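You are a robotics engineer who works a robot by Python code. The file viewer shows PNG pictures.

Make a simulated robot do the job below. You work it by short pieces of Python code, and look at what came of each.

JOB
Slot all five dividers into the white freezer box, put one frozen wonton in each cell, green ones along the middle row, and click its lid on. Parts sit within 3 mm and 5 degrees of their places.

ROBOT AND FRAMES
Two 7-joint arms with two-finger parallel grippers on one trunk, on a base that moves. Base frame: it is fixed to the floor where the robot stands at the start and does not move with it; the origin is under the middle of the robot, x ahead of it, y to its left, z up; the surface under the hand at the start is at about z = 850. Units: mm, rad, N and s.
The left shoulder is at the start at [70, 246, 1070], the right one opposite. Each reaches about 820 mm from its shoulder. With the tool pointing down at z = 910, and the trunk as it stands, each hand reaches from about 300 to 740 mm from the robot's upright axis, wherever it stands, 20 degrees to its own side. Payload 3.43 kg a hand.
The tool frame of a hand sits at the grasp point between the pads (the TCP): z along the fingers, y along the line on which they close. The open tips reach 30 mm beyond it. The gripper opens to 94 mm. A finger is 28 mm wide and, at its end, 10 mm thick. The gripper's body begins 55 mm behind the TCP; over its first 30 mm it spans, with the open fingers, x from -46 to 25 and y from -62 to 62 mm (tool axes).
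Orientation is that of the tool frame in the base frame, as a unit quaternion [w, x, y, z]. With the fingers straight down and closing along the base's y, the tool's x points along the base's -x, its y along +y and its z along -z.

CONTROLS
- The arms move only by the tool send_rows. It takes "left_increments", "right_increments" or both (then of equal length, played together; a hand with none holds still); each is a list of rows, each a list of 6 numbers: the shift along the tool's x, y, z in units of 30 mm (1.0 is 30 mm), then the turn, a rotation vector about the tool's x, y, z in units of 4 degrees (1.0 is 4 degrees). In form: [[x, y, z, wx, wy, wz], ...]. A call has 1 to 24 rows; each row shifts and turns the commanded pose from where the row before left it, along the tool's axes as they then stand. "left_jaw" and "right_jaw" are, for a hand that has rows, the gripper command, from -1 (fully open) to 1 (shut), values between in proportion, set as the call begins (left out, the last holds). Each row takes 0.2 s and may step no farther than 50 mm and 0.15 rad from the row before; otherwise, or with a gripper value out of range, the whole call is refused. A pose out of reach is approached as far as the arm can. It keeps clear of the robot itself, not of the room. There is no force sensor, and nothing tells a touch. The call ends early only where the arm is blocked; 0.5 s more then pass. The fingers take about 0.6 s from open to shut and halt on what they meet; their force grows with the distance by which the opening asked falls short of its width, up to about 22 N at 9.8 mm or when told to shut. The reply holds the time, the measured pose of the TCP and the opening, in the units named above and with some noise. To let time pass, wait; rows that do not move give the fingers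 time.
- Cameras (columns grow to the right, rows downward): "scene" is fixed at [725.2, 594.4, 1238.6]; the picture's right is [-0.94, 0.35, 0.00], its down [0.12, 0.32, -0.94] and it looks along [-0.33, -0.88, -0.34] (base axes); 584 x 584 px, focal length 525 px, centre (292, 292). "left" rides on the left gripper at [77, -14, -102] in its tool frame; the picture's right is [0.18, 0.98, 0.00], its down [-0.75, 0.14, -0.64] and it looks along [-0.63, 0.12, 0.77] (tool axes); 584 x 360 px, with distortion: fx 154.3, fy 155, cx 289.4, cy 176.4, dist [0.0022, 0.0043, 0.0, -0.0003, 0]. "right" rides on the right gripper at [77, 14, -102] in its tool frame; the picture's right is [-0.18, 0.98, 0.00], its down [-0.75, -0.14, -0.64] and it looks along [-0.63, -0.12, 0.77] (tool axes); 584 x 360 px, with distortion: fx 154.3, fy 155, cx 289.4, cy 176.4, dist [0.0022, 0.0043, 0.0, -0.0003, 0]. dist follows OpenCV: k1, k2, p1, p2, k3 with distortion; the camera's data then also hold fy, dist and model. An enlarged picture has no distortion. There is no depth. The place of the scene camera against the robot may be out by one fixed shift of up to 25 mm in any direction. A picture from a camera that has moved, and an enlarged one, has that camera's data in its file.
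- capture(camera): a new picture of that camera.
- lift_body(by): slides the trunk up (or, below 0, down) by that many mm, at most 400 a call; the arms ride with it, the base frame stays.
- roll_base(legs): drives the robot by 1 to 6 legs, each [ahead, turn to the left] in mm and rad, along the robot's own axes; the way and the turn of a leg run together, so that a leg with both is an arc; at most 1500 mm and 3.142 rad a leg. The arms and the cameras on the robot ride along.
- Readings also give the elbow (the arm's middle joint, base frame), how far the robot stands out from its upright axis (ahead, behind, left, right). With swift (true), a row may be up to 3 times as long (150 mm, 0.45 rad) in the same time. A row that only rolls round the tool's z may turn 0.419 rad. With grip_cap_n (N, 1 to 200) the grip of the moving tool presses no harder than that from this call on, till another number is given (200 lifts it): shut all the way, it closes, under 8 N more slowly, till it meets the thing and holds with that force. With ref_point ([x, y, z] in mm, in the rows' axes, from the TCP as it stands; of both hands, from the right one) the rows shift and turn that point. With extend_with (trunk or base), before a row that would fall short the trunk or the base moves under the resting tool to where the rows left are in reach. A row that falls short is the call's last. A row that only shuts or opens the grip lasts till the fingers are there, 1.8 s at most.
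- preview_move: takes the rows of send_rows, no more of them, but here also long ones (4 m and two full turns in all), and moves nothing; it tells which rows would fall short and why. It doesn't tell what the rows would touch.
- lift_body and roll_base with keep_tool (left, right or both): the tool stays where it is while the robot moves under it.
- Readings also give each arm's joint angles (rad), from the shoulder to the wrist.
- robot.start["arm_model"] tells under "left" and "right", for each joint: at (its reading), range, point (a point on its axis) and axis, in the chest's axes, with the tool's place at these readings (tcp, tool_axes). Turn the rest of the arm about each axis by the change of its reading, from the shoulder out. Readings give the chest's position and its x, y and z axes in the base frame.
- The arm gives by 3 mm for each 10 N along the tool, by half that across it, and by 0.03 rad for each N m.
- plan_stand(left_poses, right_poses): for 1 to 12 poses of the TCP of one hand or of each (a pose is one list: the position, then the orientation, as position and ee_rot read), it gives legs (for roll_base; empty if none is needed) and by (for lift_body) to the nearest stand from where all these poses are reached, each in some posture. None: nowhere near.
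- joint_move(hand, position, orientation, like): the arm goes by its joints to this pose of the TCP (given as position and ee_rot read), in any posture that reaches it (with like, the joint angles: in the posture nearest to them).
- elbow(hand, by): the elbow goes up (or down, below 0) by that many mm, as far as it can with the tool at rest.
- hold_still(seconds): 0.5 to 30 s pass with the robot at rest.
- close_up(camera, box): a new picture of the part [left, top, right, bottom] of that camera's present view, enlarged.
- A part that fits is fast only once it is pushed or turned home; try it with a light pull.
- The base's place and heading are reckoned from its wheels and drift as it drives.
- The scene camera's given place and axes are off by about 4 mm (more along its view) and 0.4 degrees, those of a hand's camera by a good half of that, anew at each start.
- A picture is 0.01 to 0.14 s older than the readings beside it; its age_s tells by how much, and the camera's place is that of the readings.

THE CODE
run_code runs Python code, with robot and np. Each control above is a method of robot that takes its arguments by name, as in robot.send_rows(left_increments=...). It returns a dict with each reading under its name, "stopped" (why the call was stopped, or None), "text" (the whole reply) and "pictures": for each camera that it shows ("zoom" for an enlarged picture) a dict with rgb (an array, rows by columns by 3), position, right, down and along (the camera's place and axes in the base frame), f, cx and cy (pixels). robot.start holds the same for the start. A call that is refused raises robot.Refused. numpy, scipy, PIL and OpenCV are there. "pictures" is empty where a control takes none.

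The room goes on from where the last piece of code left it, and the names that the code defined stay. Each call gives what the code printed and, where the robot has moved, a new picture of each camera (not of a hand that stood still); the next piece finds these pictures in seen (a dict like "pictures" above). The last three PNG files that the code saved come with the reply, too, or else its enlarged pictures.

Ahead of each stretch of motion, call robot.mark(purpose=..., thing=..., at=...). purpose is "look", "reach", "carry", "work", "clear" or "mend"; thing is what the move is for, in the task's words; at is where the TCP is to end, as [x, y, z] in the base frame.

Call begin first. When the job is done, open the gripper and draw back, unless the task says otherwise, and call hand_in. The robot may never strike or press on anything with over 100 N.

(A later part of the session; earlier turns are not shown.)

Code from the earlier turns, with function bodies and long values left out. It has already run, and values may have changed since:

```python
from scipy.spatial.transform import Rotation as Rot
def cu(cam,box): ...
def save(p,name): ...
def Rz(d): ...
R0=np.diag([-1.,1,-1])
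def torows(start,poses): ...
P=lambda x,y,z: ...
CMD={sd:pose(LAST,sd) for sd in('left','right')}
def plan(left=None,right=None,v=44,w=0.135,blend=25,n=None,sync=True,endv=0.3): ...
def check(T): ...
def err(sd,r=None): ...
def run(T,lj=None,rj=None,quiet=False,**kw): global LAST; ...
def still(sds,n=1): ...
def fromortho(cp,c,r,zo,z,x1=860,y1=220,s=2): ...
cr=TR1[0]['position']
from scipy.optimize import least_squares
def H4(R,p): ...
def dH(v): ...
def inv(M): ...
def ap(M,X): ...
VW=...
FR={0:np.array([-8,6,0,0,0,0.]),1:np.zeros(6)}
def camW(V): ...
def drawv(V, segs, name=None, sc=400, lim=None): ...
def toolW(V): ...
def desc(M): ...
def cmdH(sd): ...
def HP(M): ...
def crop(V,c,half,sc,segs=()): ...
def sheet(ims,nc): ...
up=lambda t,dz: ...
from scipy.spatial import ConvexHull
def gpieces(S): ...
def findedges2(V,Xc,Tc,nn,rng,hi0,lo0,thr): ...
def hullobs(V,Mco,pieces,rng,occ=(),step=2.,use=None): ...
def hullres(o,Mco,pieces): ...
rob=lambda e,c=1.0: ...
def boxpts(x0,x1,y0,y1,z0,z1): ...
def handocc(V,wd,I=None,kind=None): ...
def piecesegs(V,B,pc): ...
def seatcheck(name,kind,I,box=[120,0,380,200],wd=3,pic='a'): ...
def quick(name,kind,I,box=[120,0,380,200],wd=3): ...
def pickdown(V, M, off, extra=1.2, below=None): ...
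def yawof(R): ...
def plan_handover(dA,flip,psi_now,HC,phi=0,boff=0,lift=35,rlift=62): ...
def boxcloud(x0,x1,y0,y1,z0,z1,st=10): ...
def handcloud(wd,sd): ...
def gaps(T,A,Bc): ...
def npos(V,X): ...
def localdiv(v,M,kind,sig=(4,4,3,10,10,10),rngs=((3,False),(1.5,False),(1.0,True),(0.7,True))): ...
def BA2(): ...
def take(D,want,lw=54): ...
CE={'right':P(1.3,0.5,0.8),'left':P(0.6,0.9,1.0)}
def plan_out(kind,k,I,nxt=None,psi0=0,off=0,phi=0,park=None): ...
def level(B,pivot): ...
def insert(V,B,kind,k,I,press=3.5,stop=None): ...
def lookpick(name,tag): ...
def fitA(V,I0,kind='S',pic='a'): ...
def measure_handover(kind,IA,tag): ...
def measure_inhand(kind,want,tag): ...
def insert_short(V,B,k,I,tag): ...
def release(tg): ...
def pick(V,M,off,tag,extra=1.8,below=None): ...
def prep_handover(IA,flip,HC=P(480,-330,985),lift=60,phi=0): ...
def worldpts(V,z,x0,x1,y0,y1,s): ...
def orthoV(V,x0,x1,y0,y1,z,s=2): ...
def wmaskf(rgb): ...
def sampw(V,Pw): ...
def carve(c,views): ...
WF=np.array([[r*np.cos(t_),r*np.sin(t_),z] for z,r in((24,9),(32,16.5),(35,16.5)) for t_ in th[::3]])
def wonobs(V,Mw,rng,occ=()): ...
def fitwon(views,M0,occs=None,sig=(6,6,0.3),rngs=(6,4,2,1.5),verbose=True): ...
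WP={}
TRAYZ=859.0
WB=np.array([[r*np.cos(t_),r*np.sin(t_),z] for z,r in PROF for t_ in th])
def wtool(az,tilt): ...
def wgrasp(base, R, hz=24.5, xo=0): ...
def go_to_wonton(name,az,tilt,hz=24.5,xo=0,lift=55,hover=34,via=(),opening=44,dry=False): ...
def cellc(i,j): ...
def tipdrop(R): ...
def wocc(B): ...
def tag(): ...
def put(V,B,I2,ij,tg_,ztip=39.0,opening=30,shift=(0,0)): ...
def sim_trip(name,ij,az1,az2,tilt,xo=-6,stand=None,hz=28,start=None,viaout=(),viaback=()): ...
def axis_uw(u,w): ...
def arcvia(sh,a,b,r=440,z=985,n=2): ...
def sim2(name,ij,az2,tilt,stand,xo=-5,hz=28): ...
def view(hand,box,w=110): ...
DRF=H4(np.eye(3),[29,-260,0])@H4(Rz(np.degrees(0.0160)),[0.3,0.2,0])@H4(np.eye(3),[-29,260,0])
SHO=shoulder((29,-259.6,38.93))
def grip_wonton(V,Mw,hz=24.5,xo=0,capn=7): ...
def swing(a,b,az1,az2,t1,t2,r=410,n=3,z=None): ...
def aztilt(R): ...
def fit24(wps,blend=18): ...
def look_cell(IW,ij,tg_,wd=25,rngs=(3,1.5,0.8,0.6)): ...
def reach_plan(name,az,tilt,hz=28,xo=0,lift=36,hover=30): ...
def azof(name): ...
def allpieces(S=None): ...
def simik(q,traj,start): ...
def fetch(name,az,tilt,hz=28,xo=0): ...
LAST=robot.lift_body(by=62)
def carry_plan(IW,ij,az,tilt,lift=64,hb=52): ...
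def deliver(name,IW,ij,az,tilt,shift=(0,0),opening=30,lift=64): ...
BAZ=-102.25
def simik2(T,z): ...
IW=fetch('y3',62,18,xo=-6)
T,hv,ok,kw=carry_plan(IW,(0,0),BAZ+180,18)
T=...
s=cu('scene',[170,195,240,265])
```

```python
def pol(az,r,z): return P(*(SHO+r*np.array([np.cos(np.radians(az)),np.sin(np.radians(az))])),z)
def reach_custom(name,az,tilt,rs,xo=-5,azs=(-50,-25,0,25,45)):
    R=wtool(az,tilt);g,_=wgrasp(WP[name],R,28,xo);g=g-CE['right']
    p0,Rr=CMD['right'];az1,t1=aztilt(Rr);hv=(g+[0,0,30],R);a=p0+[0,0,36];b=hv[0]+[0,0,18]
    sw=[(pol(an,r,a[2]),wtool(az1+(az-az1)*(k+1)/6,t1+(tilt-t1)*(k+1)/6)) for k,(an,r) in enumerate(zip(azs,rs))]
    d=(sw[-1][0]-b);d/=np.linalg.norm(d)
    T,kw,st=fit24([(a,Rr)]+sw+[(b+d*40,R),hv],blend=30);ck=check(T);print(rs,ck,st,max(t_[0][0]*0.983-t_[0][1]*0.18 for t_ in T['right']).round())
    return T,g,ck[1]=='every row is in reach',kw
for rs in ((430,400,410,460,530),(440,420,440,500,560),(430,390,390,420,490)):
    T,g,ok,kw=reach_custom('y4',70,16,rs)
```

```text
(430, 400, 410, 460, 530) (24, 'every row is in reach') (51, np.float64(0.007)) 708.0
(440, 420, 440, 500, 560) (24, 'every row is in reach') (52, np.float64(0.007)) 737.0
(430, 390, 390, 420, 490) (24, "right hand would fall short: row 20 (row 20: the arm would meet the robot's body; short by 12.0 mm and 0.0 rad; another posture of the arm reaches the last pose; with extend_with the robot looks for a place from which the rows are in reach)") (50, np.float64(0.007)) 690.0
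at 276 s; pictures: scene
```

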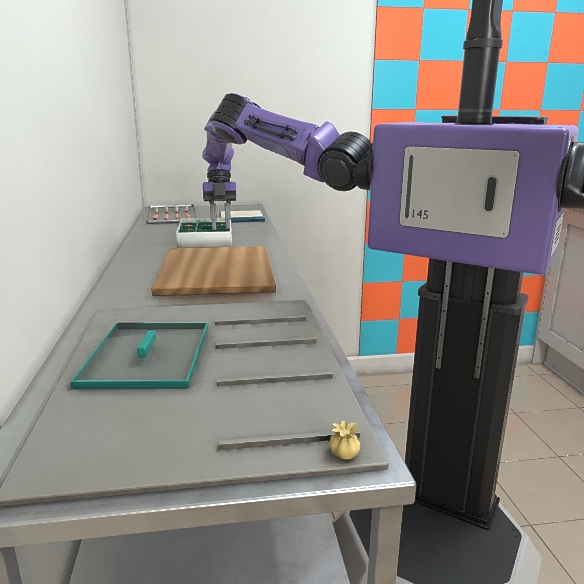

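```python
T,g,ok,kw=reach_custom('y4',70,16,(440,420,440,500,560));assert ok
robot.mark(purpose='reach',thing='yellow wonton',at=[float(v) for v in g])
assert run(T,**kw)
V=VW['R'+tag()]=view('right',[235,70,345,200])
Mw,n=fitwon([V],H4(np.eye(3),[*WP['y4'][:2],TRAYZ]),[handocc(V,29)]);print(desc(inv(toolW(V))@Mw)[0])
drawv(V,piecesegs(V,Mw,[WB,WF]),'b',700)
assert n>=15 and np.abs(err('right')[0]).max()<6
IW=grip_wonton(V,Mw,28,-5)
CE['right']=P(1,-1,3)
T,hv,ok,kw=carry_plan(IW,(1,0),BAZ+180,16);print(robot.preview_move(right_increments=torows(CMD['right'],T['right'][1::2]+[hv,up(hv,-40)]))['text'])
simik2(T,1132)
```

```text
(440, 420, 440, 500, 560) (24, 'every row is in reach') (52, np.float64(0.007)) 737.0
t 280.9 right [487.2, 150.5, 950.2] err [-1.4 -0.7  4.4] [0.23 0.28 0.22] w 28.6 q [2.217, -0.312, 0.37, 1.136, 0.115, -0.901, 0.218] elb [356.3, -185.6, 1270.2] chest 1130.1
wonton fit 34 0.32 -0.17 [-0.4  1.   0.1]
[20.1, -0.7, 88.2]
corr [  0.9   1.1 -31.6]
t 283.8 right [486.4, 152.1, 917.7] err [-3.1 -0.2  3.5] [0.13 0.21 0.21] w 25.0 q [2.126, -0.276, 0.424, 1.119, -0.051, -0.855, 0.281] elb [373.7, -182.7, 1254.6] chest 1130.5
(24, 'every row is in reach') (53, np.float64(0.012)) [[491.0, 156.0, 884.0], [498.0, 135.0, 920.0], [514.0, 85.0, 920.0]]
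every row is in reach
[ 2.37 -0.08  0.44  1.43 -0.07 -0.83  0.19] [ 386. -242. 1321.]
[ 2.62  0.26  0.26  1.88 -0.23 -0.67 -0.04] [ 409. -355. 1362.]
[ 2.92  0.57 -0.1   2.1  -0.38 -0.7  -0.27] [ 401. -479. 1362.]
[ 2.97  0.39 -0.67  2.14  0.21 -0.74 -1.16] [ 371. -464. 1384.]
[ 2.97  0.32 -1.16  2.06  0.66 -0.97 -1.84] [ 357. -462. 1392.]
[ 2.97  0.5  -1.55  1.82  0.78 -1.21 -2.15] [ 375. -510. 1367.]
[ 2.97  0.83 -1.96  1.41  1.07 -1.56 -2.36] [ 399. -576. 1306.]
[ 2.97  1.38 -2.57  0.88  2.   -2.15 -2.29] [ 405. -642. 1174.]
at 284 s; pictures: scene, right, b.png
```

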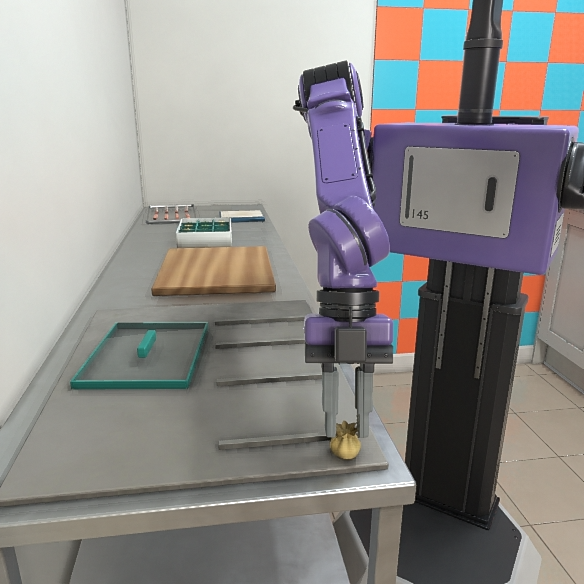

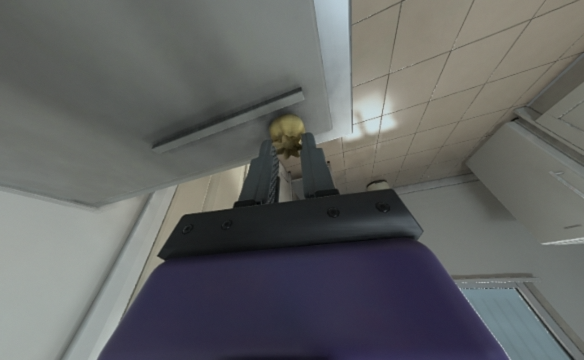

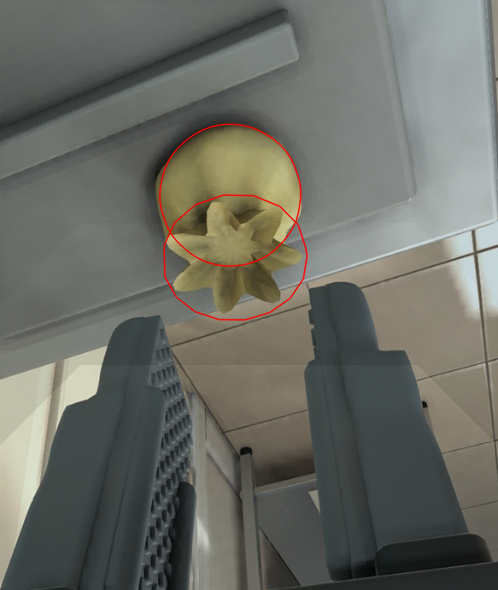

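```python
BOX=H4(Rz(-12.1),[448.8,-958.7,857.5])
V2,B2=deliver('y4',IW,(1,0),BAZ+180,16,shift=(0.9,0),opening=28.5)
s=cu('scene',[170,195,240,265]);save(s,'b')
```

```text
(24, 'every row is in reach') (53, np.float64(0.012)) [[491.0, 156.0, 884.0], [498.0, 135.0, 920.0], [514.0, 85.0, 920.0]]
t 289.3 right [402.4, -927.7, 969.8] err [-0.1 -1.6  4.6] [-0.01  0.46  0.26] w 25.1 q [2.704, 1.454, -2.578, 0.873, 2.265, -2.297, -2.224] elb [408.4, -642.7, 1161.0] chest 1129.6
wonton fit 31 0.35 -0.13 [-0.4 -0.7  0.1]
box fit 116 0.69 shift [-0.91  0.29  0.3  -0.02  0.31  1.79]
in hand [13.5  0.  57.1] was [12.7 -0.1 57.4] in box [-52.4  24.1  52.9] cell [-50.75  25.     0.  ]
move [  2.7   0.3 -39.8] fall 13.1
t 291.3 right [405.2, -925.6, 928.9] err [-0.   0.2  3.5] [0.   0.62 0.29] w 28.0 q [2.656, 1.475, -2.417, 0.873, 2.105, -2.135, -2.316] elb [405.6, -642.4, 1148.5] chest 1129.6
box fit 68 0.75 shift [-0.51 -1.28 -0.36 -1.19  0.09 -0.18]
tip in box [-49.8  31.1  41.7]
at 291 s; pictures: scene, right, a.png, c.png, b.png
```

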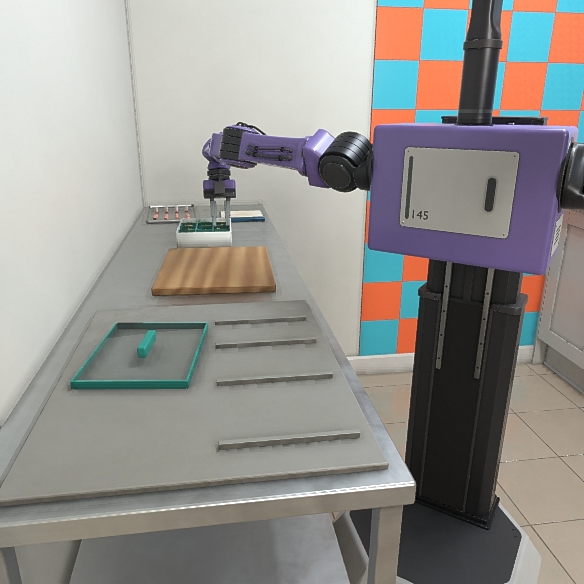

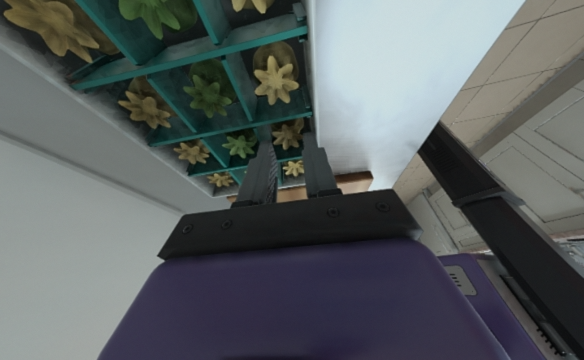

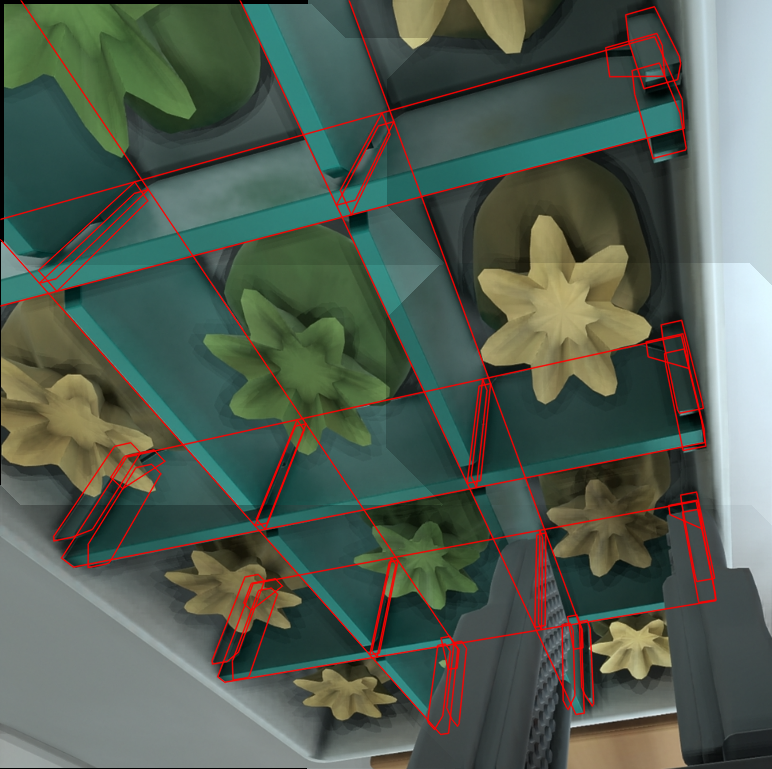

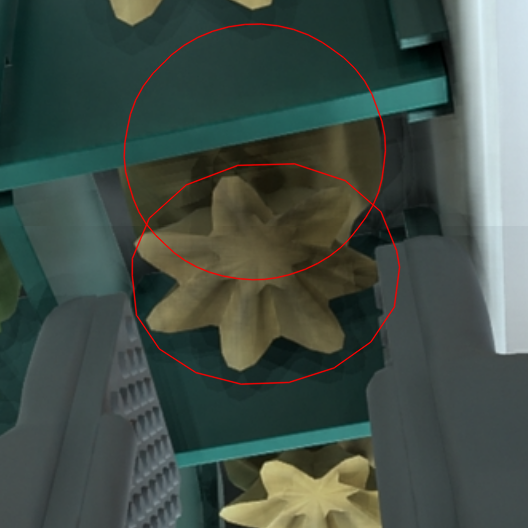

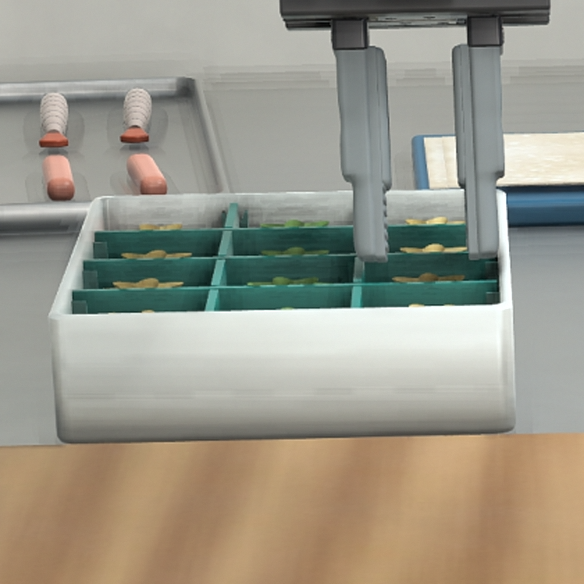

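```python
FR[0]=FR[0] if 'FR0old' in globals() else FR[0]
if 'FR0old' not in globals():
    FR0old=FR[0].copy();M_=dH(FR[1])@dH(FR0old);FR[0]=np.r_[M_[:3,3],Rot.from_matrix(M_[:3,:3]).as_rotvec()*1000]
LS=dict(hx=81.,hy=106.,t=2.5,hs=13.,ax=7.,ay=35.,az=30.)
def lidpieces(S):
    hx,hy,t,hs=S['hx'],S['hy'],S['t'],S['hs'];pc=[]
    for sg in(1,-1):
        c=np.linspace(-hy,hy,5)
        for a_,b_ in zip(c[:-1],c[1:]): pc.append(boxpts(sg*hx,sg*(hx-t),a_,b_,0,hs))
        c=np.linspace(-hx,hx,4)
        for a_,b_ in zip(c[:-1],c[1:]): pc.append(boxpts(a_,b_,sg*hy,sg*(hy-t),0,hs))
    pc.append(boxpts(-S['ax'],S['ax'],-S['ay'],S['ay'],hs,S['az']))
    return np.array(pc)
cs_=[ap(DRF,fromortho(cr,*p,858.5,872)) for p in((638,114),(1060,257),(950,580),(526,437))]
cen=np.mean(cs_,0);print(cen,[np.linalg.norm(cs_[i]-cs_[(i+1)%4]).round(1) for i in range(4)])
dy=cs_[0]-cs_[1];LID=H4(Rz(np.degrees(np.arctan2(dy[1],dy[0]))-90),[cen[0],cen[1],TRAYZ]);print(desc(LID))
def fitlid(views,L0,shape=False,occs=None,rngs=(4,2,1,0.7),sig=(6,6,1,1.5,1.5,20),perview=False):
    sk=list(LS) if shape else [];g0=np.array([LS[k] for k in sk]);nv=len(views)*perview
    x=np.r_[np.zeros(6),g0,np.zeros(6*nv)];Cs=[inv(camW(V)) for V in views];ns=len(sk)
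    def Mv(x,k): return (dH(x[6+ns+6*k:12+ns+6*k]) if perview else np.eye(4))@Cs[k]@L0@dH(x[:6])
    for rng in rngs:
        pc=lidpieces({**LS,**dict(zip(sk,x[6:6+ns]))})
        obs=[hullobs(V,Mv(x,k),pc,rng,[ap(inv(L0@dH(x[:6])),q) for q in occs[k]] if occs else (),step=4.) for k,V in enumerate(views)]
        def res(x):
            pcs=lidpieces({**LS,**dict(zip(sk,x[6:6+ns]))});return [hullres(o,Mv(x,k),pcs) for k,o in enumerate(obs)]
        x=least_squares(lambda x:np.r_[rob(np.concatenate(res(x)),1.5 if rng>1 else 0.8),x[:6]/np.array(sig),(x[6:6+ns]-g0)/3,x[6+ns:]/np.tile([.7,.7,.7,1.5,1.5,1.5],nv)],x).x
    if shape: LS.update(zip(sk,x[6:6+ns]))
    print('lid fit',[(len(e),np.median(np.abs(e)).round(2)) for e in res(x)],x[:6].round(2))
    return L0@dH(x[:6])
LID=fitlid([VW[v] for v in('R0','R1','L0','L1','L34')],LID,True,perview=True);print(desc(LID),{k:round(float(v),2) for k,v in LS.items()})
drawv(VW['R1'],piecesegs(VW['R1'],LID,lidpieces(LS)),'a',1000,[0.45,1.5,-0.85,-0.15])
drawv(VW['L0'],piecesegs(VW['L0'],LID,lidpieces(LS)),'b',1200,[-1.4,-0.45,-0.4,0.2])
s=cu('scene',[65,310,215,400]);save(s,'c')
```

```text
[ 679.36259554 -176.33174665  872.        ] [np.float64(215.0), np.float64(164.7), np.float64(215.9), np.float64(165.0)]
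([679.4, -176.3, 859.0], [[0.952, -0.306, -0.0], [0.306, 0.952, 0.0], [0.0, -0.0, 1.0]])
lid fit [(346, np.float64(0.33)), (387, np.float64(0.24)), (252, np.float64(0.13)), (185, np.float64(0.2)), (329, np.float64(0.15))] [ 3.42  0.59  0.9  -0.51  0.21 -3.77]
([682.8, -176.8, 859.9], [[0.951, -0.309, -0.0], [0.309, 0.951, -0.001], [0.0, 0.0, 1.0]]) {'hx': 82.6, 'hy': 107.49, 't': 2.86, 'hs': 12.0, 'ax': 5.93, 'ay': 33.95, 'az': 28.45}
at 291 s; pictures: a.png, b.png, c.png
```

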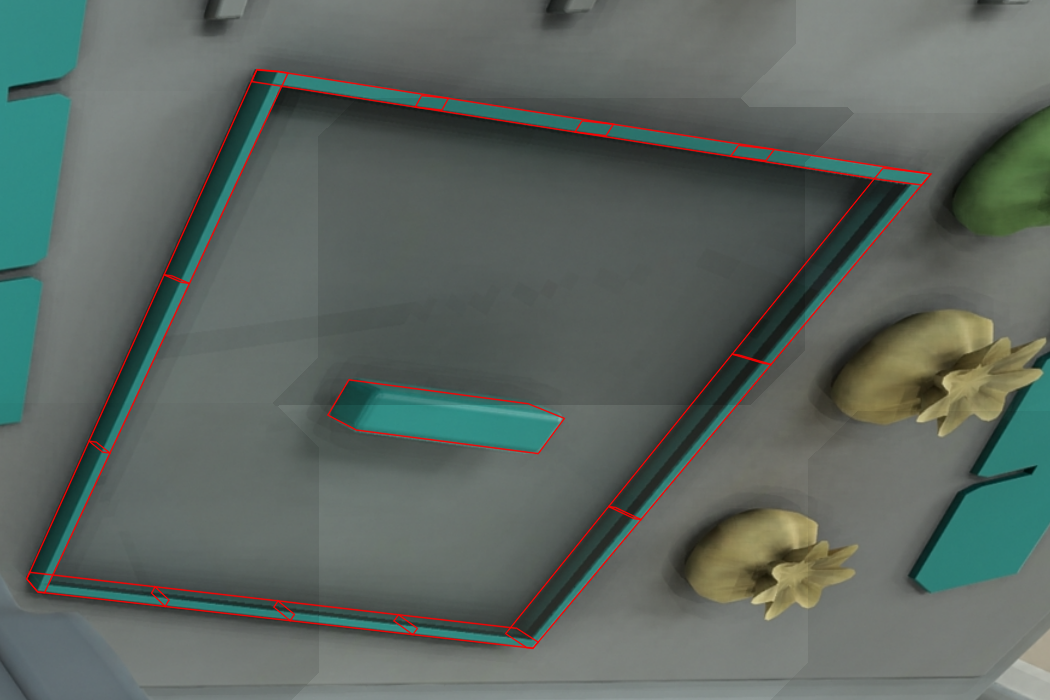

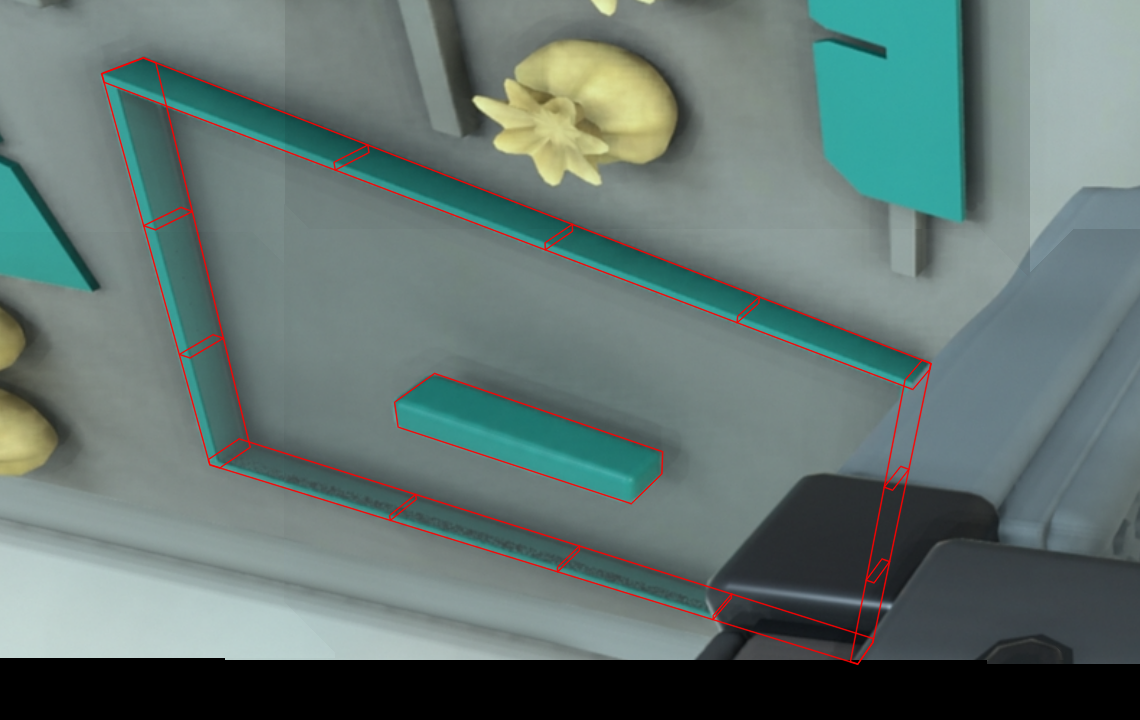

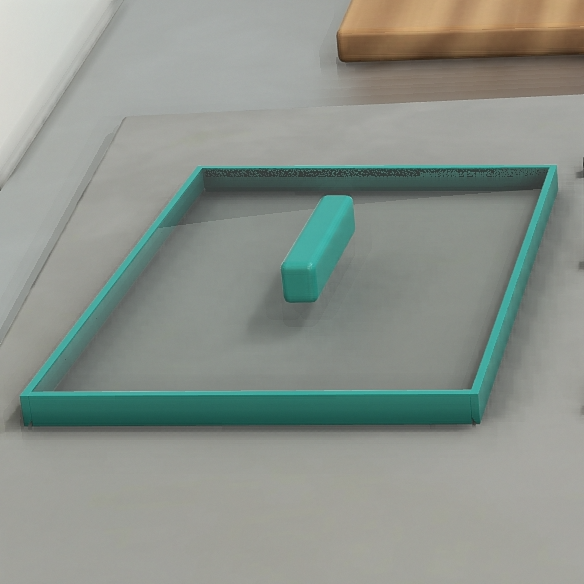

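```python
laz=yawof(LID[:3,:3]@R0);baz=yawof(BOX[:3,:3]@R0);print(laz,baz)
def lid_reach(az):
    R=wtool(az,0);g=ap(LID,[0,0,LS['hs']+0.5+30.5])-P(-1.5,0,2.5)
    p0,Rr=CMD['right'];az1,t1=aztilt(Rr);hv=(g+[0,0,48],R);a=p0+[0,0,38];b=hv[0]+[0,0,12]
    sw=swing(a,b,az1,az,t1,0,r=440);d=(sw[-1][0]-b);d/=np.linalg.norm(d)
    T,kw,st=fit24([(a,Rr)]+sw+[(b+d*40,R),hv]);return T,g,kw,st
for s_ in (90,-90):
    try: T,g,kw,st=lid_reach(laz+s_)
    except AssertionError as e: print('too fast',e);continue
    R=wtool(laz+s_,0);Rb=wtool(baz+s_,0);e_=ap(BOX,[0,0,34+43])
    ps=T['right'][1::3]+[T['right'][-1],(g,R),(g+[0,0,60],R)]+swing(g+[0,0,60],e_+[0,0,35],laz+s_,baz+s_,0,0,r=400)[1::2]+[(e_+[0,0,35],Rb),(e_+[0,0,15],Rb),(e_,Rb),(e_-[0,0,18],Rb)]
    print(s_,st,check(T),len(ps),robot.preview_move(right_increments=torows(CMD['right'],ps))['text'])
    simik2({'right':ps},1131)
```

```text
-18.01904857321938 -12.1
90 (46, np.float64(0.031)) (20, 'every row is in reach') 17 every row is in reach
[ 2.15  0.47 -1.49  1.72  1.62 -1.59 -2.26] [ 497. -399. 1264.]
[ 2.05 -0.4  -1.06  1.67  1.61 -1.48 -1.26] [ 379. -180. 1246.]
[ 2.02 -0.4  -0.81  1.47  1.4  -1.29 -0.99] [ 380. -173. 1231.]
[ 2.3   0.13 -1.3   1.97  1.28 -1.21 -2.12] [ 449. -323. 1313.]
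[ 2.88  1.28 -2.3   0.88  1.46 -1.61 -2.42] [ 414. -630. 1196.]
-90 (47, np.float64(0.152)) (24, 'every row is in reach') 18 every row is in reach
[ 2.2   0.59 -1.61  1.77  1.71 -1.48 -1.54] [ 495. -437. 1265.]
[ 2.03 -0.34 -1.15  1.78  1.55 -1.4   0.85] [ 395. -191. 1245.]
[ 2.09 -0.4  -0.84  1.48  1.41 -1.4   2.2 ] [ 373. -179. 1252.]
[ 2.25 -0.27 -0.98  1.9   1.35 -1.27  1.61] [ 386. -220. 1297.]
[ 2.9   1.25 -2.33  0.87  1.47 -1.66  0.75] [ 413. -628. 1205.]
[ 2.86  1.33 -2.25  0.87  1.44 -1.54  0.69] [ 414. -633. 1182.]
at 291 s; pictures: scene
```

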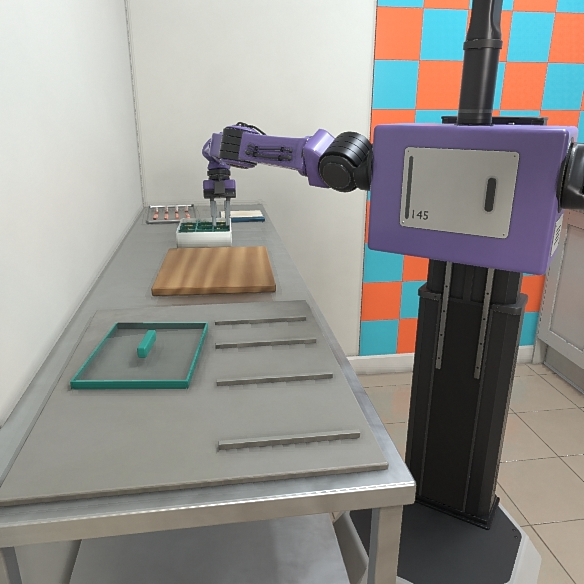

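```python
T,g,kw,st=lid_reach(laz+90)
robot.mark(purpose='reach',thing='lid',at=[float(v) for v in g])
assert run(T,**kw)
V=VW['RL1']=view('right',[150,0,400,215])
L1_=fitlid([V],LID,occs=[handocc(V,28)],sig=(6,6,1,2,2,20));print(desc(L1_));print(desc(inv(toolW(V))@L1_))
drawv(V,piecesegs(V,L1_,lidpieces(LS)),'a',800)
```

```text
t 295.9 right [683.5, -176.5, 949.8] err [-0.8  0.3  1.4] [0.05 0.32 0.2 ] w 28.0 q [2.206, -0.319, -0.661, 1.477, 1.169, -1.285, -0.895] elb [379.7, -199.9, 1278.7] chest 1130.2
lid fit [(251, np.float64(1.24))] [ 0.79 -0.59 -1.47 -0.17  2.44 -0.5 ]
([683.4, -177.6, 858.4], [[0.951, -0.31, -0.003], [0.31, 0.951, -0.001], [0.003, -0.0, 1.0]])
([1.3, -0.8, 90.2], [[0.004, -1.0, -0.001], [-1.0, -0.004, -0.002], [0.002, 0.001, -1.0]])
at 296 s; pictures: scene, right, a.png
```

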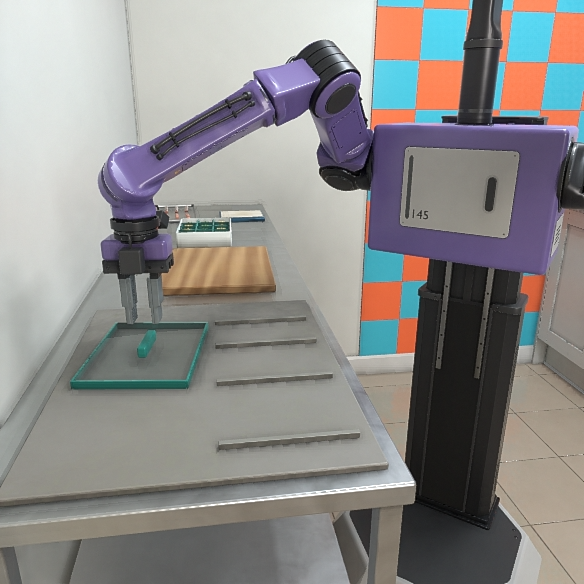

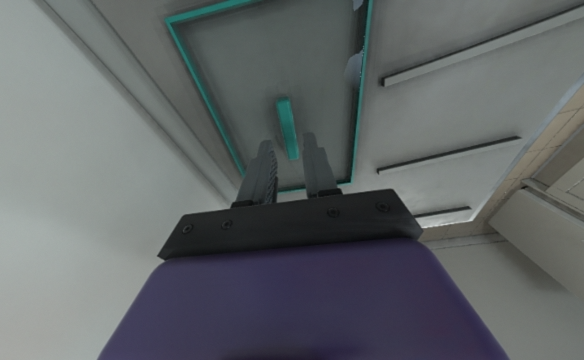

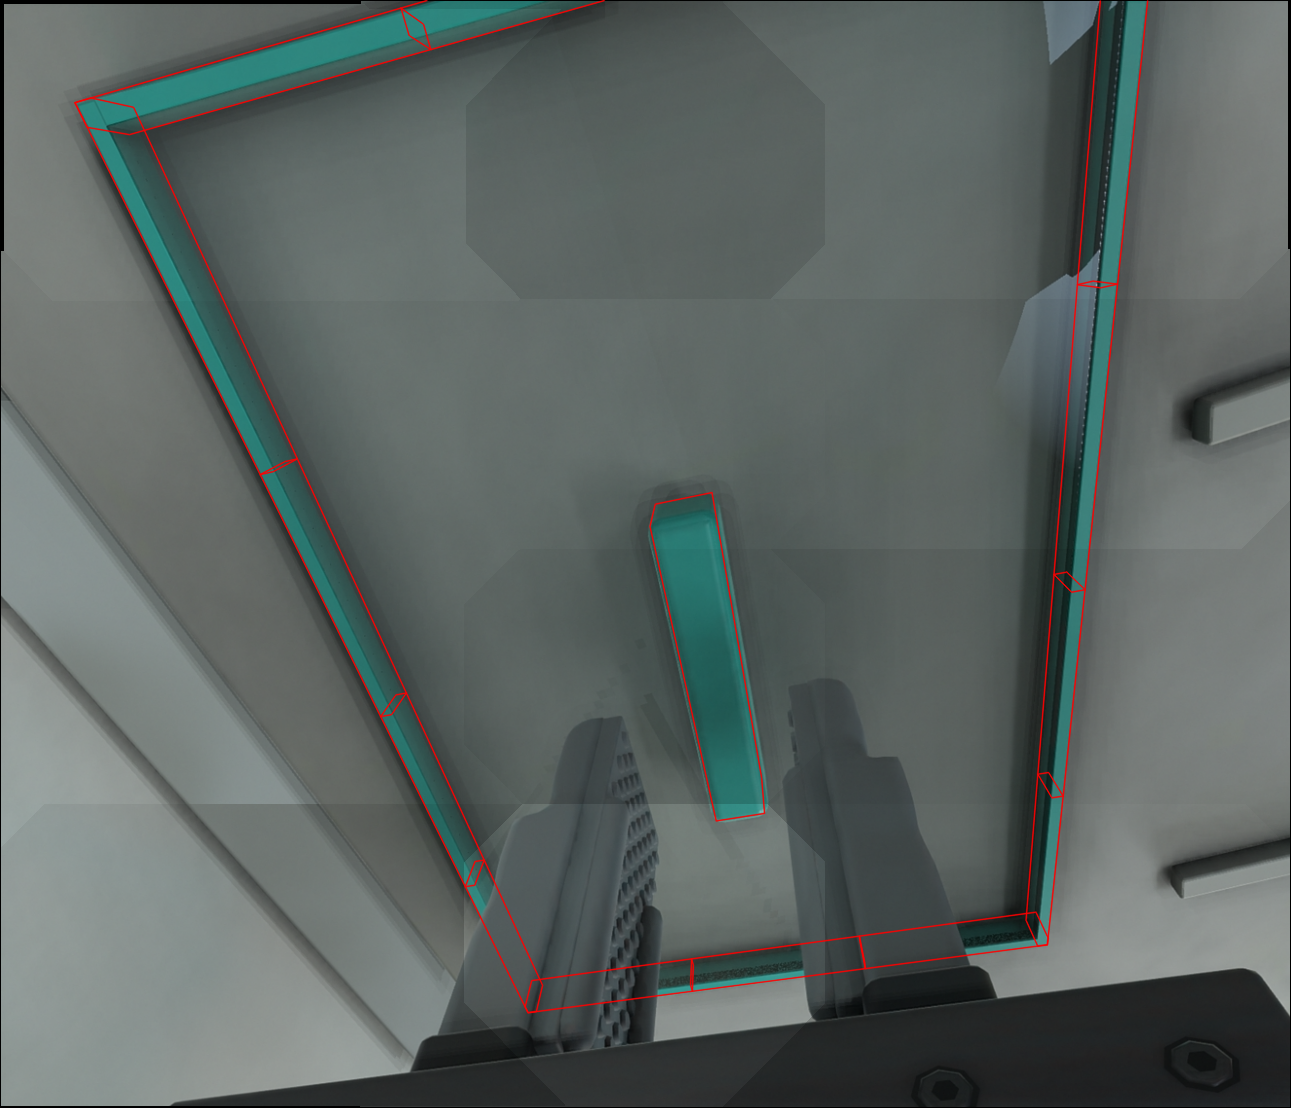

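```python
def lineobs(V,M,lines,rng,occ=(),hi=0.3,lo=0.24,thr=0.2,step=4.):
    Mco=inv(camW(V))@M;X=[];NN=[];idx=[];ss=[]
    for k,(a,b,o) in enumerate(lines):
        a,b,o=map(lambda v:np.array(v,float),(a,b,o));n=max(2,int(np.linalg.norm(b-a)/step))
        for s in (np.arange(n)+.5)/n:
            p=a+(b-a)*s;c=ap(Mco,[p,p+(b-a)*0.001,p+o*0.3])
            if (c[:,2]<25).any(): continue
            q=c[:,:2]/c[:,2:];t=q[1]-q[0];t/=np.linalg.norm(t);nn=np.array([-t[1],t[0]]);nn*=np.sign(nn@(q[2]-q[0]))
            X.append(c[0]);NN.append(nn);idx.append(k);ss.append(s)
    X,NN,idx,ss=map(np.array,(X,NN,idx,ss));q=X[:,:2]/X[:,2:];free=np.ones(len(q),bool);Ci=inv(camW(V))
    for o in occ:
        oc=ap(Ci,o)
        if (oc[:,2]>5).all():
            e=ConvexHull(oc[:,:2]/oc[:,2:],qhull_options='QJ').equations;free&=~((q@e[:,:2].T+e[:,2]-0.01)<0).all(1)
    X,NN,idx,ss=X[free],NN[free],idx[free],ss[free]
    ok,m=findedges2(V,X,None,NN,rng,hi,lo,thr)
    return dict(k=idx[ok],s=ss[ok],nn=NN[ok],m=m[ok])
def lineres(o,Mco,lines):
    A=np.array([l[0] for l in lines],float);Bb=np.array([l[1] for l in lines],float)
    X=ap(Mco,A[o['k']]+(Bb-A)[o['k']]*o['s'][:,None]);return ((X[:,:2]/X[:,2:]-o['m'])*o['nn']).sum(1)*800
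LS.update(hs=12.5)
def lidlines(S):
    hx,hy,h=S['hx'],S['hy'],S['hs']
    return [((sg*hx,-hy+2,h),(sg*hx,hy-2,h),(sg,0,0)) for sg in(1,-1)]+[((-hx+2,sg*hy,h),(hx-2,sg*hy,h),(0,sg,0)) for sg in(1,-1)]
def fitlid2(V,L0,occ,sig,free=(),rngs=(2.5,1.2,0.7)):
    x=np.r_[np.zeros(6),[LS[k] for k in free]];Ci=inv(camW(V));g0=x[6:].copy()
    S=lambda x:{**LS,**dict(zip(free,x[6:]))}
    for rng in rngs:
        o=lineobs(V,L0@dH(x[:6]),lidlines(S(x)),rng,occ)
        x=least_squares(lambda x:np.r_[rob(lineres(o,Ci@L0@dH(x[:6]),lidlines(S(x))),0.8),x[:6]/np.array(sig),(x[6:]-g0)/1.0],x).x
    e=lineres(o,Ci@L0@dH(x[:6]),lidlines(S(x)));print('lid lines',np.bincount(o['k'],minlength=4),np.median(np.abs(e)).round(2),x.round(2))
    return L0@dH(x[:6]),S(x)
L2_,S_=fitlid2(V,L1_,handocc(V,28),(6,6,3,4,4,20),('hy',));print(desc(L2_),desc(inv(toolW(V))@L2_))
LS.update(S_)
TB=toolW(V);D=inv(TB)@L2_
RLB=np.array([[0,-1,0],[-1,0,0],[0,0,-1.]]).T
wantL=H4(RLB,[0,0,30.5+0.6+LS['hs']])
rel=D@inv(wantL);print(desc(rel))
def hlines(S): return [ap(np.eye(4),[[sx*7,sy*35,z] for sx,sy in((1,1),(-1,1),(-1,-1),(1,-1),(1,1))]) for z in(S['hs'],S['hs']+16)]
save(sheet([crop(V,npos(V,ap(L2_,p)),0.1,2200,[ap(L2_,l) for l in hlines(LS)]+[ap(L2_,l[:2]) for l in lidlines(LS)]) for p in([0,-35,20],[0,35,28],[82,-107,12])],3),'a')
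```

```text
lid lines [41 48 16 13] 0.05 [-3.000e-02  2.200e-01 -6.100e-01 -6.700e-01 -1.100e+00 -9.000e-02
  1.075e+02]
([683.4, -177.4, 857.8], [[0.951, -0.31, -0.002], [0.31, 0.951, -0.001], [0.002, 0.001, 1.0]]) ([1.1, -0.8, 90.8], [[0.004, -1.0, -0.002], [-1.0, -0.004, -0.001], [0.001, 0.002, -1.0]])
([1.1, -0.7, 47.2], [[1.0, 0.004, 0.001], [-0.004, 1.0, 0.002], [-0.001, -0.002, 1.0]])
at 296 s; pictures: a.png
```

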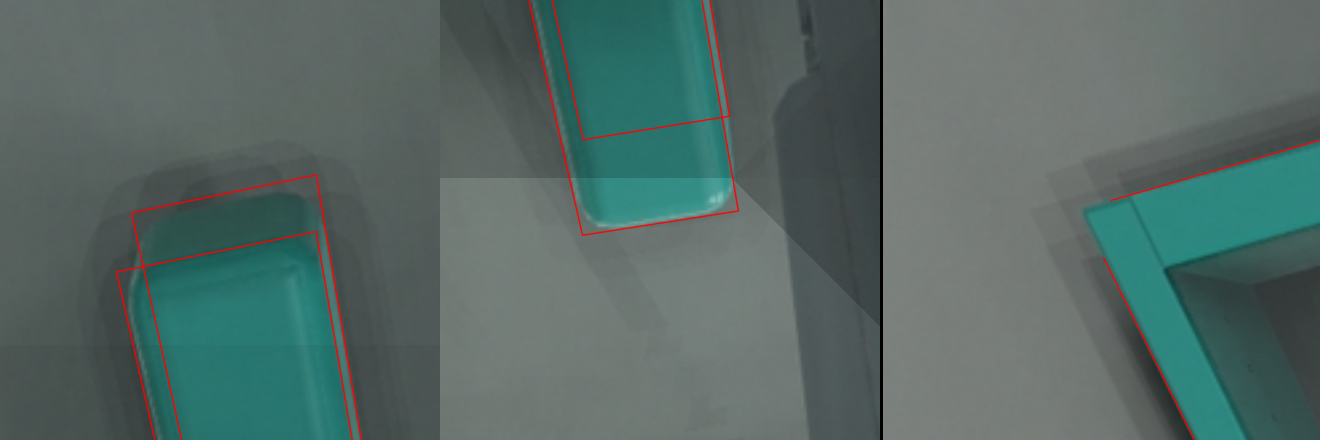

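```python
rel[2,3]-=0.5
tg=HP(cmdH('right')@rel)
run(plan(right=[up(tg,22),tg],v=16,blend=5,endv=0.2))
run(still(['right']),rj=0,grip_cap_n=200)
V=VW['RL2']=view('right',[130,0,420,215])
wd=LAST['right_gripper_width']
L3_,_=fitlid2(V,toolW(V)@wantL,handocc(V,wd),(0.5,0.5,2,3,3,10));IL=inv(toolW(V))@L3_;print(desc(IL))
def hcrop(V,M,name): save(sheet([crop(V,npos(V,ap(M,p)),0.11,2000,[ap(M,l) for l in hlines(LS)]+[ap(M,l[:2]) for l in lidlines(LS)]) for p in([0,-35,20],[82,-60,12],[-82,-60,12])],3),name)
hcrop(V,L3_,'b')
drawv(V,[ap(L3_,l[:2]) for l in lidlines(LS)],'a',700)
s=cu('scene',[110,305,180,375]);save(s,'c')
```

```text
t 297.3 right [683.4, -178.4, 903.2] err [-1.2 -0.3  1.5] [-0.08  0.4  -0.13] w 28.0 q [2.19, -0.199, -0.506, 1.473, 0.963, -1.096, -0.878] elb [404.6, -218.3, 1274.2] chest 1129.6
t 297.9 right [683.1, -178.9, 903.1] err [-1.5 -0.8  1.4] [-0.08  0.4  -0.13] w 13.2 q [2.19, -0.199, -0.506, 1.475, 0.963, -1.094, -0.88] elb [404.6, -218.3, 1274.2] chest 1129.6
lid lines [40 36  0  4] 0.07 [ 0.22  0.17 -0.33  1.78 -0.27  3.94]
([-0.2, -0.2, 43.9], [[-0.004, -1.0, -0.0], [-1.0, 0.004, -0.002], [0.002, 0.0, -1.0]])
at 298 s; pictures: scene, right, b.png, a.png, c.png
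```

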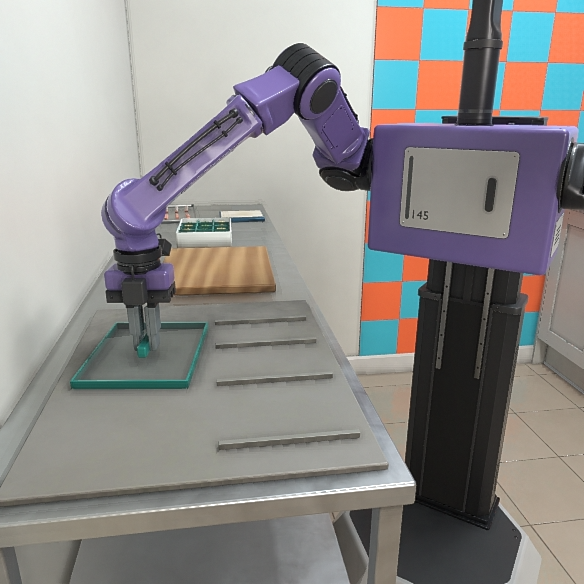

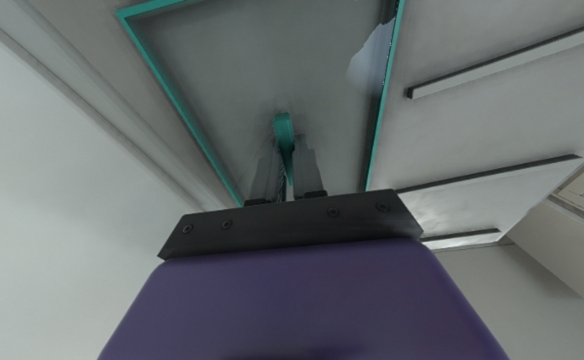

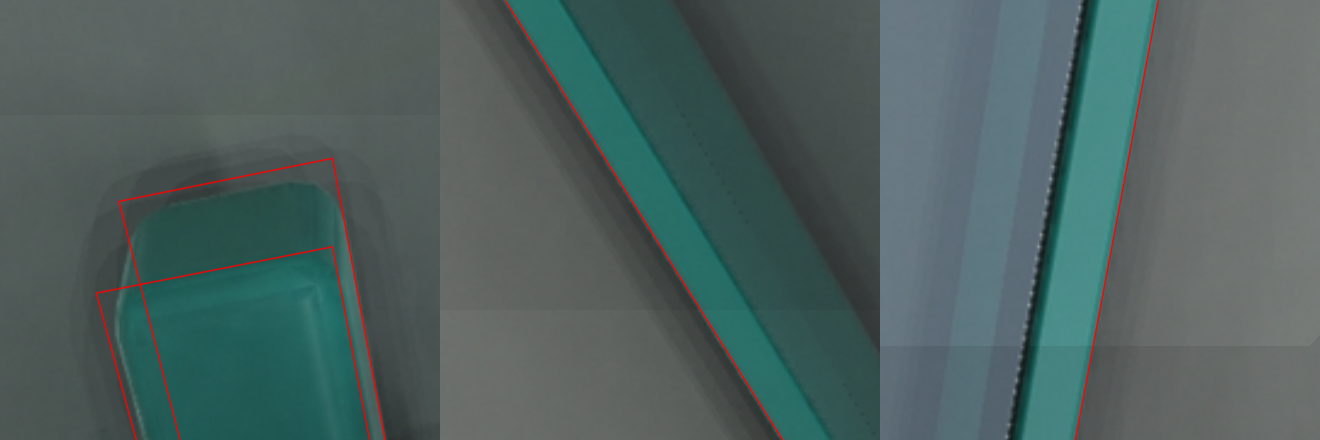

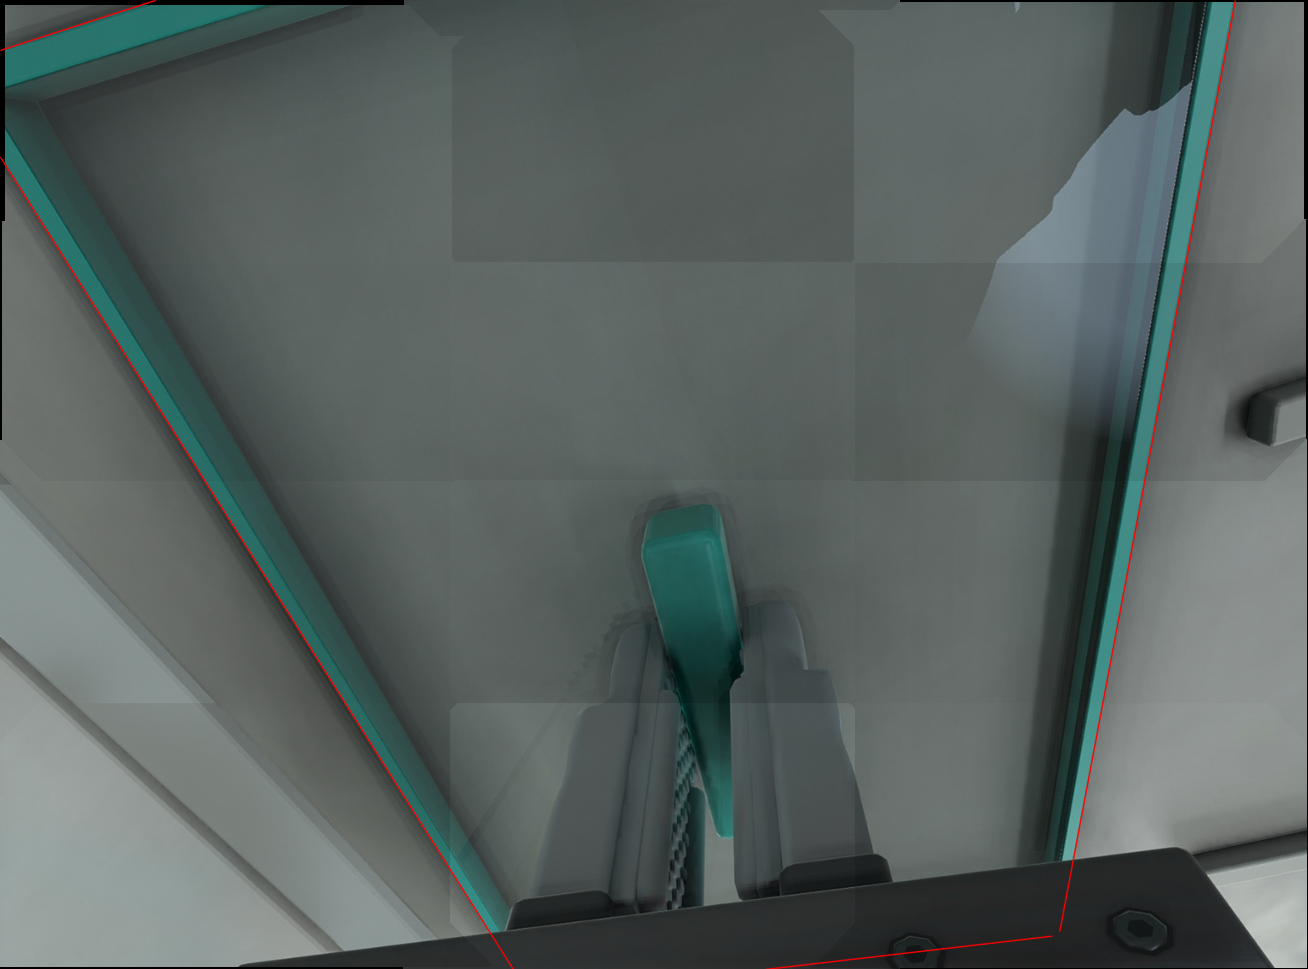

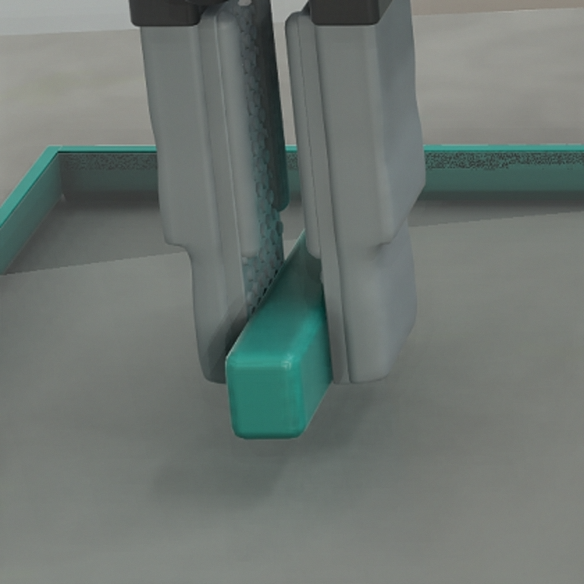

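```python
r=robot.capture(camera='scene');save(r['pictures']['scene']['rgb'],'scene_now')
r=robot.capture(camera='right');save(r['pictures']['right']['rgb'],'right_now')
hov=HP(BOX@H4(np.eye(3),[0,0,60])@inv(IL))
print(hov[0],aztilt(hov[1]))
a=CMD['right'][0]+[0,0,75]
b=hov[0]+[0,0,22]
wps=[(a,CMD['right'][1])]+swing(a,b,72,77.9,0,0,r=400)+[(b,hov[1]),hov]
T,kw,st=fit24(wps);print(len(T['right']),kw,st);print(check(T))
for t in T['right']: print(t[0].round(0),end=' ')
```

```text
[ 448.57925769 -958.74113456  961.43106744] (np.float64(77.67403779151743), np.float64(-0.1021775305111522))
21 {} (46, np.float64(0.008))
(21, 'every row is in reach')
[ 685. -178.  925.] [ 684. -180.  967.] [ 677. -221.  977.] [ 669. -267.  977.] [ 660. -312.  978.] [ 651. -357.  978.] [ 641. -402.  979.] [ 631. -447.  979.] [ 620. -492.  979.] [ 607. -536.  980.] [ 594. -580.  980.] [ 580. -624.  980.] [ 565. -667.  981.] [ 549. -711.  981.] [ 532. -754.  982.] [ 515. -796.  982.] [ 498. -839.  982.] [ 481. -882.  983.] [ 463. -923.  983.] [ 451. -954.  980.] [ 449. -959.  961.]
at 298 s; pictures: scene, scene_now.png, right_now.png
```

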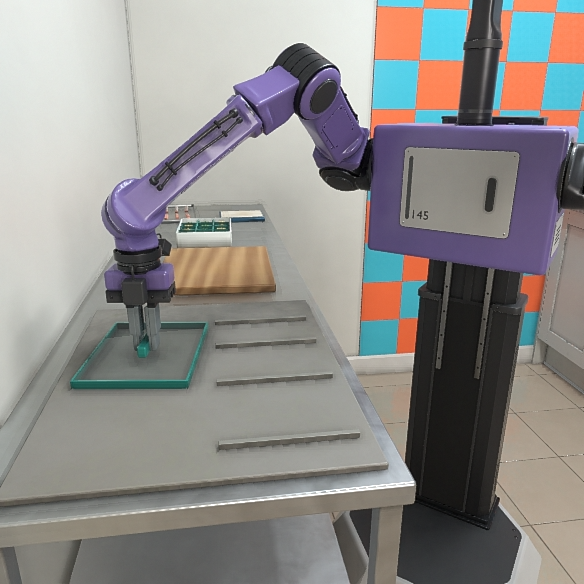

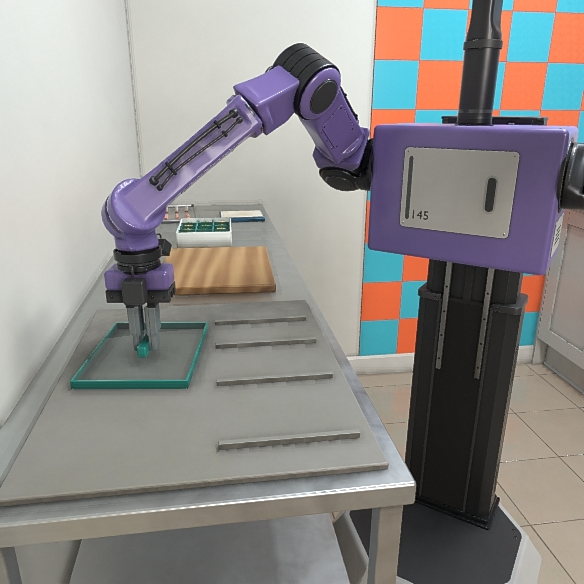

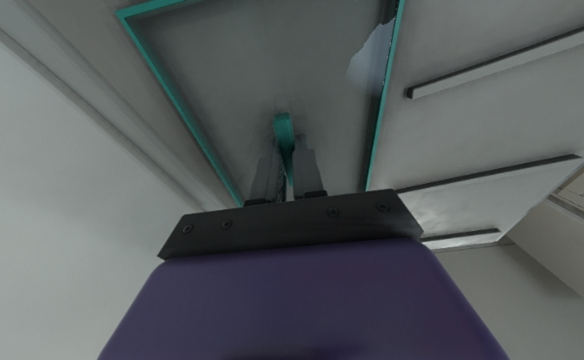

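```python
robot.mark(purpose='carry',thing='lid',at=[float(x) for x in hov[0]-[0,0,26]])
run(T,**kw)
```

```text
t 302.7 right [448.2, -958.6, 965.9] err [-0.4  0.1  4.5] [-0.01  0.46 -0.1 ] w 13.2 q [2.707, 1.293, -2.285, 0.88, 1.634, -1.719, -2.395] elb [424.1, -625.8, 1189.4] chest 1127.0
at 303 s; pictures: scene, right
```

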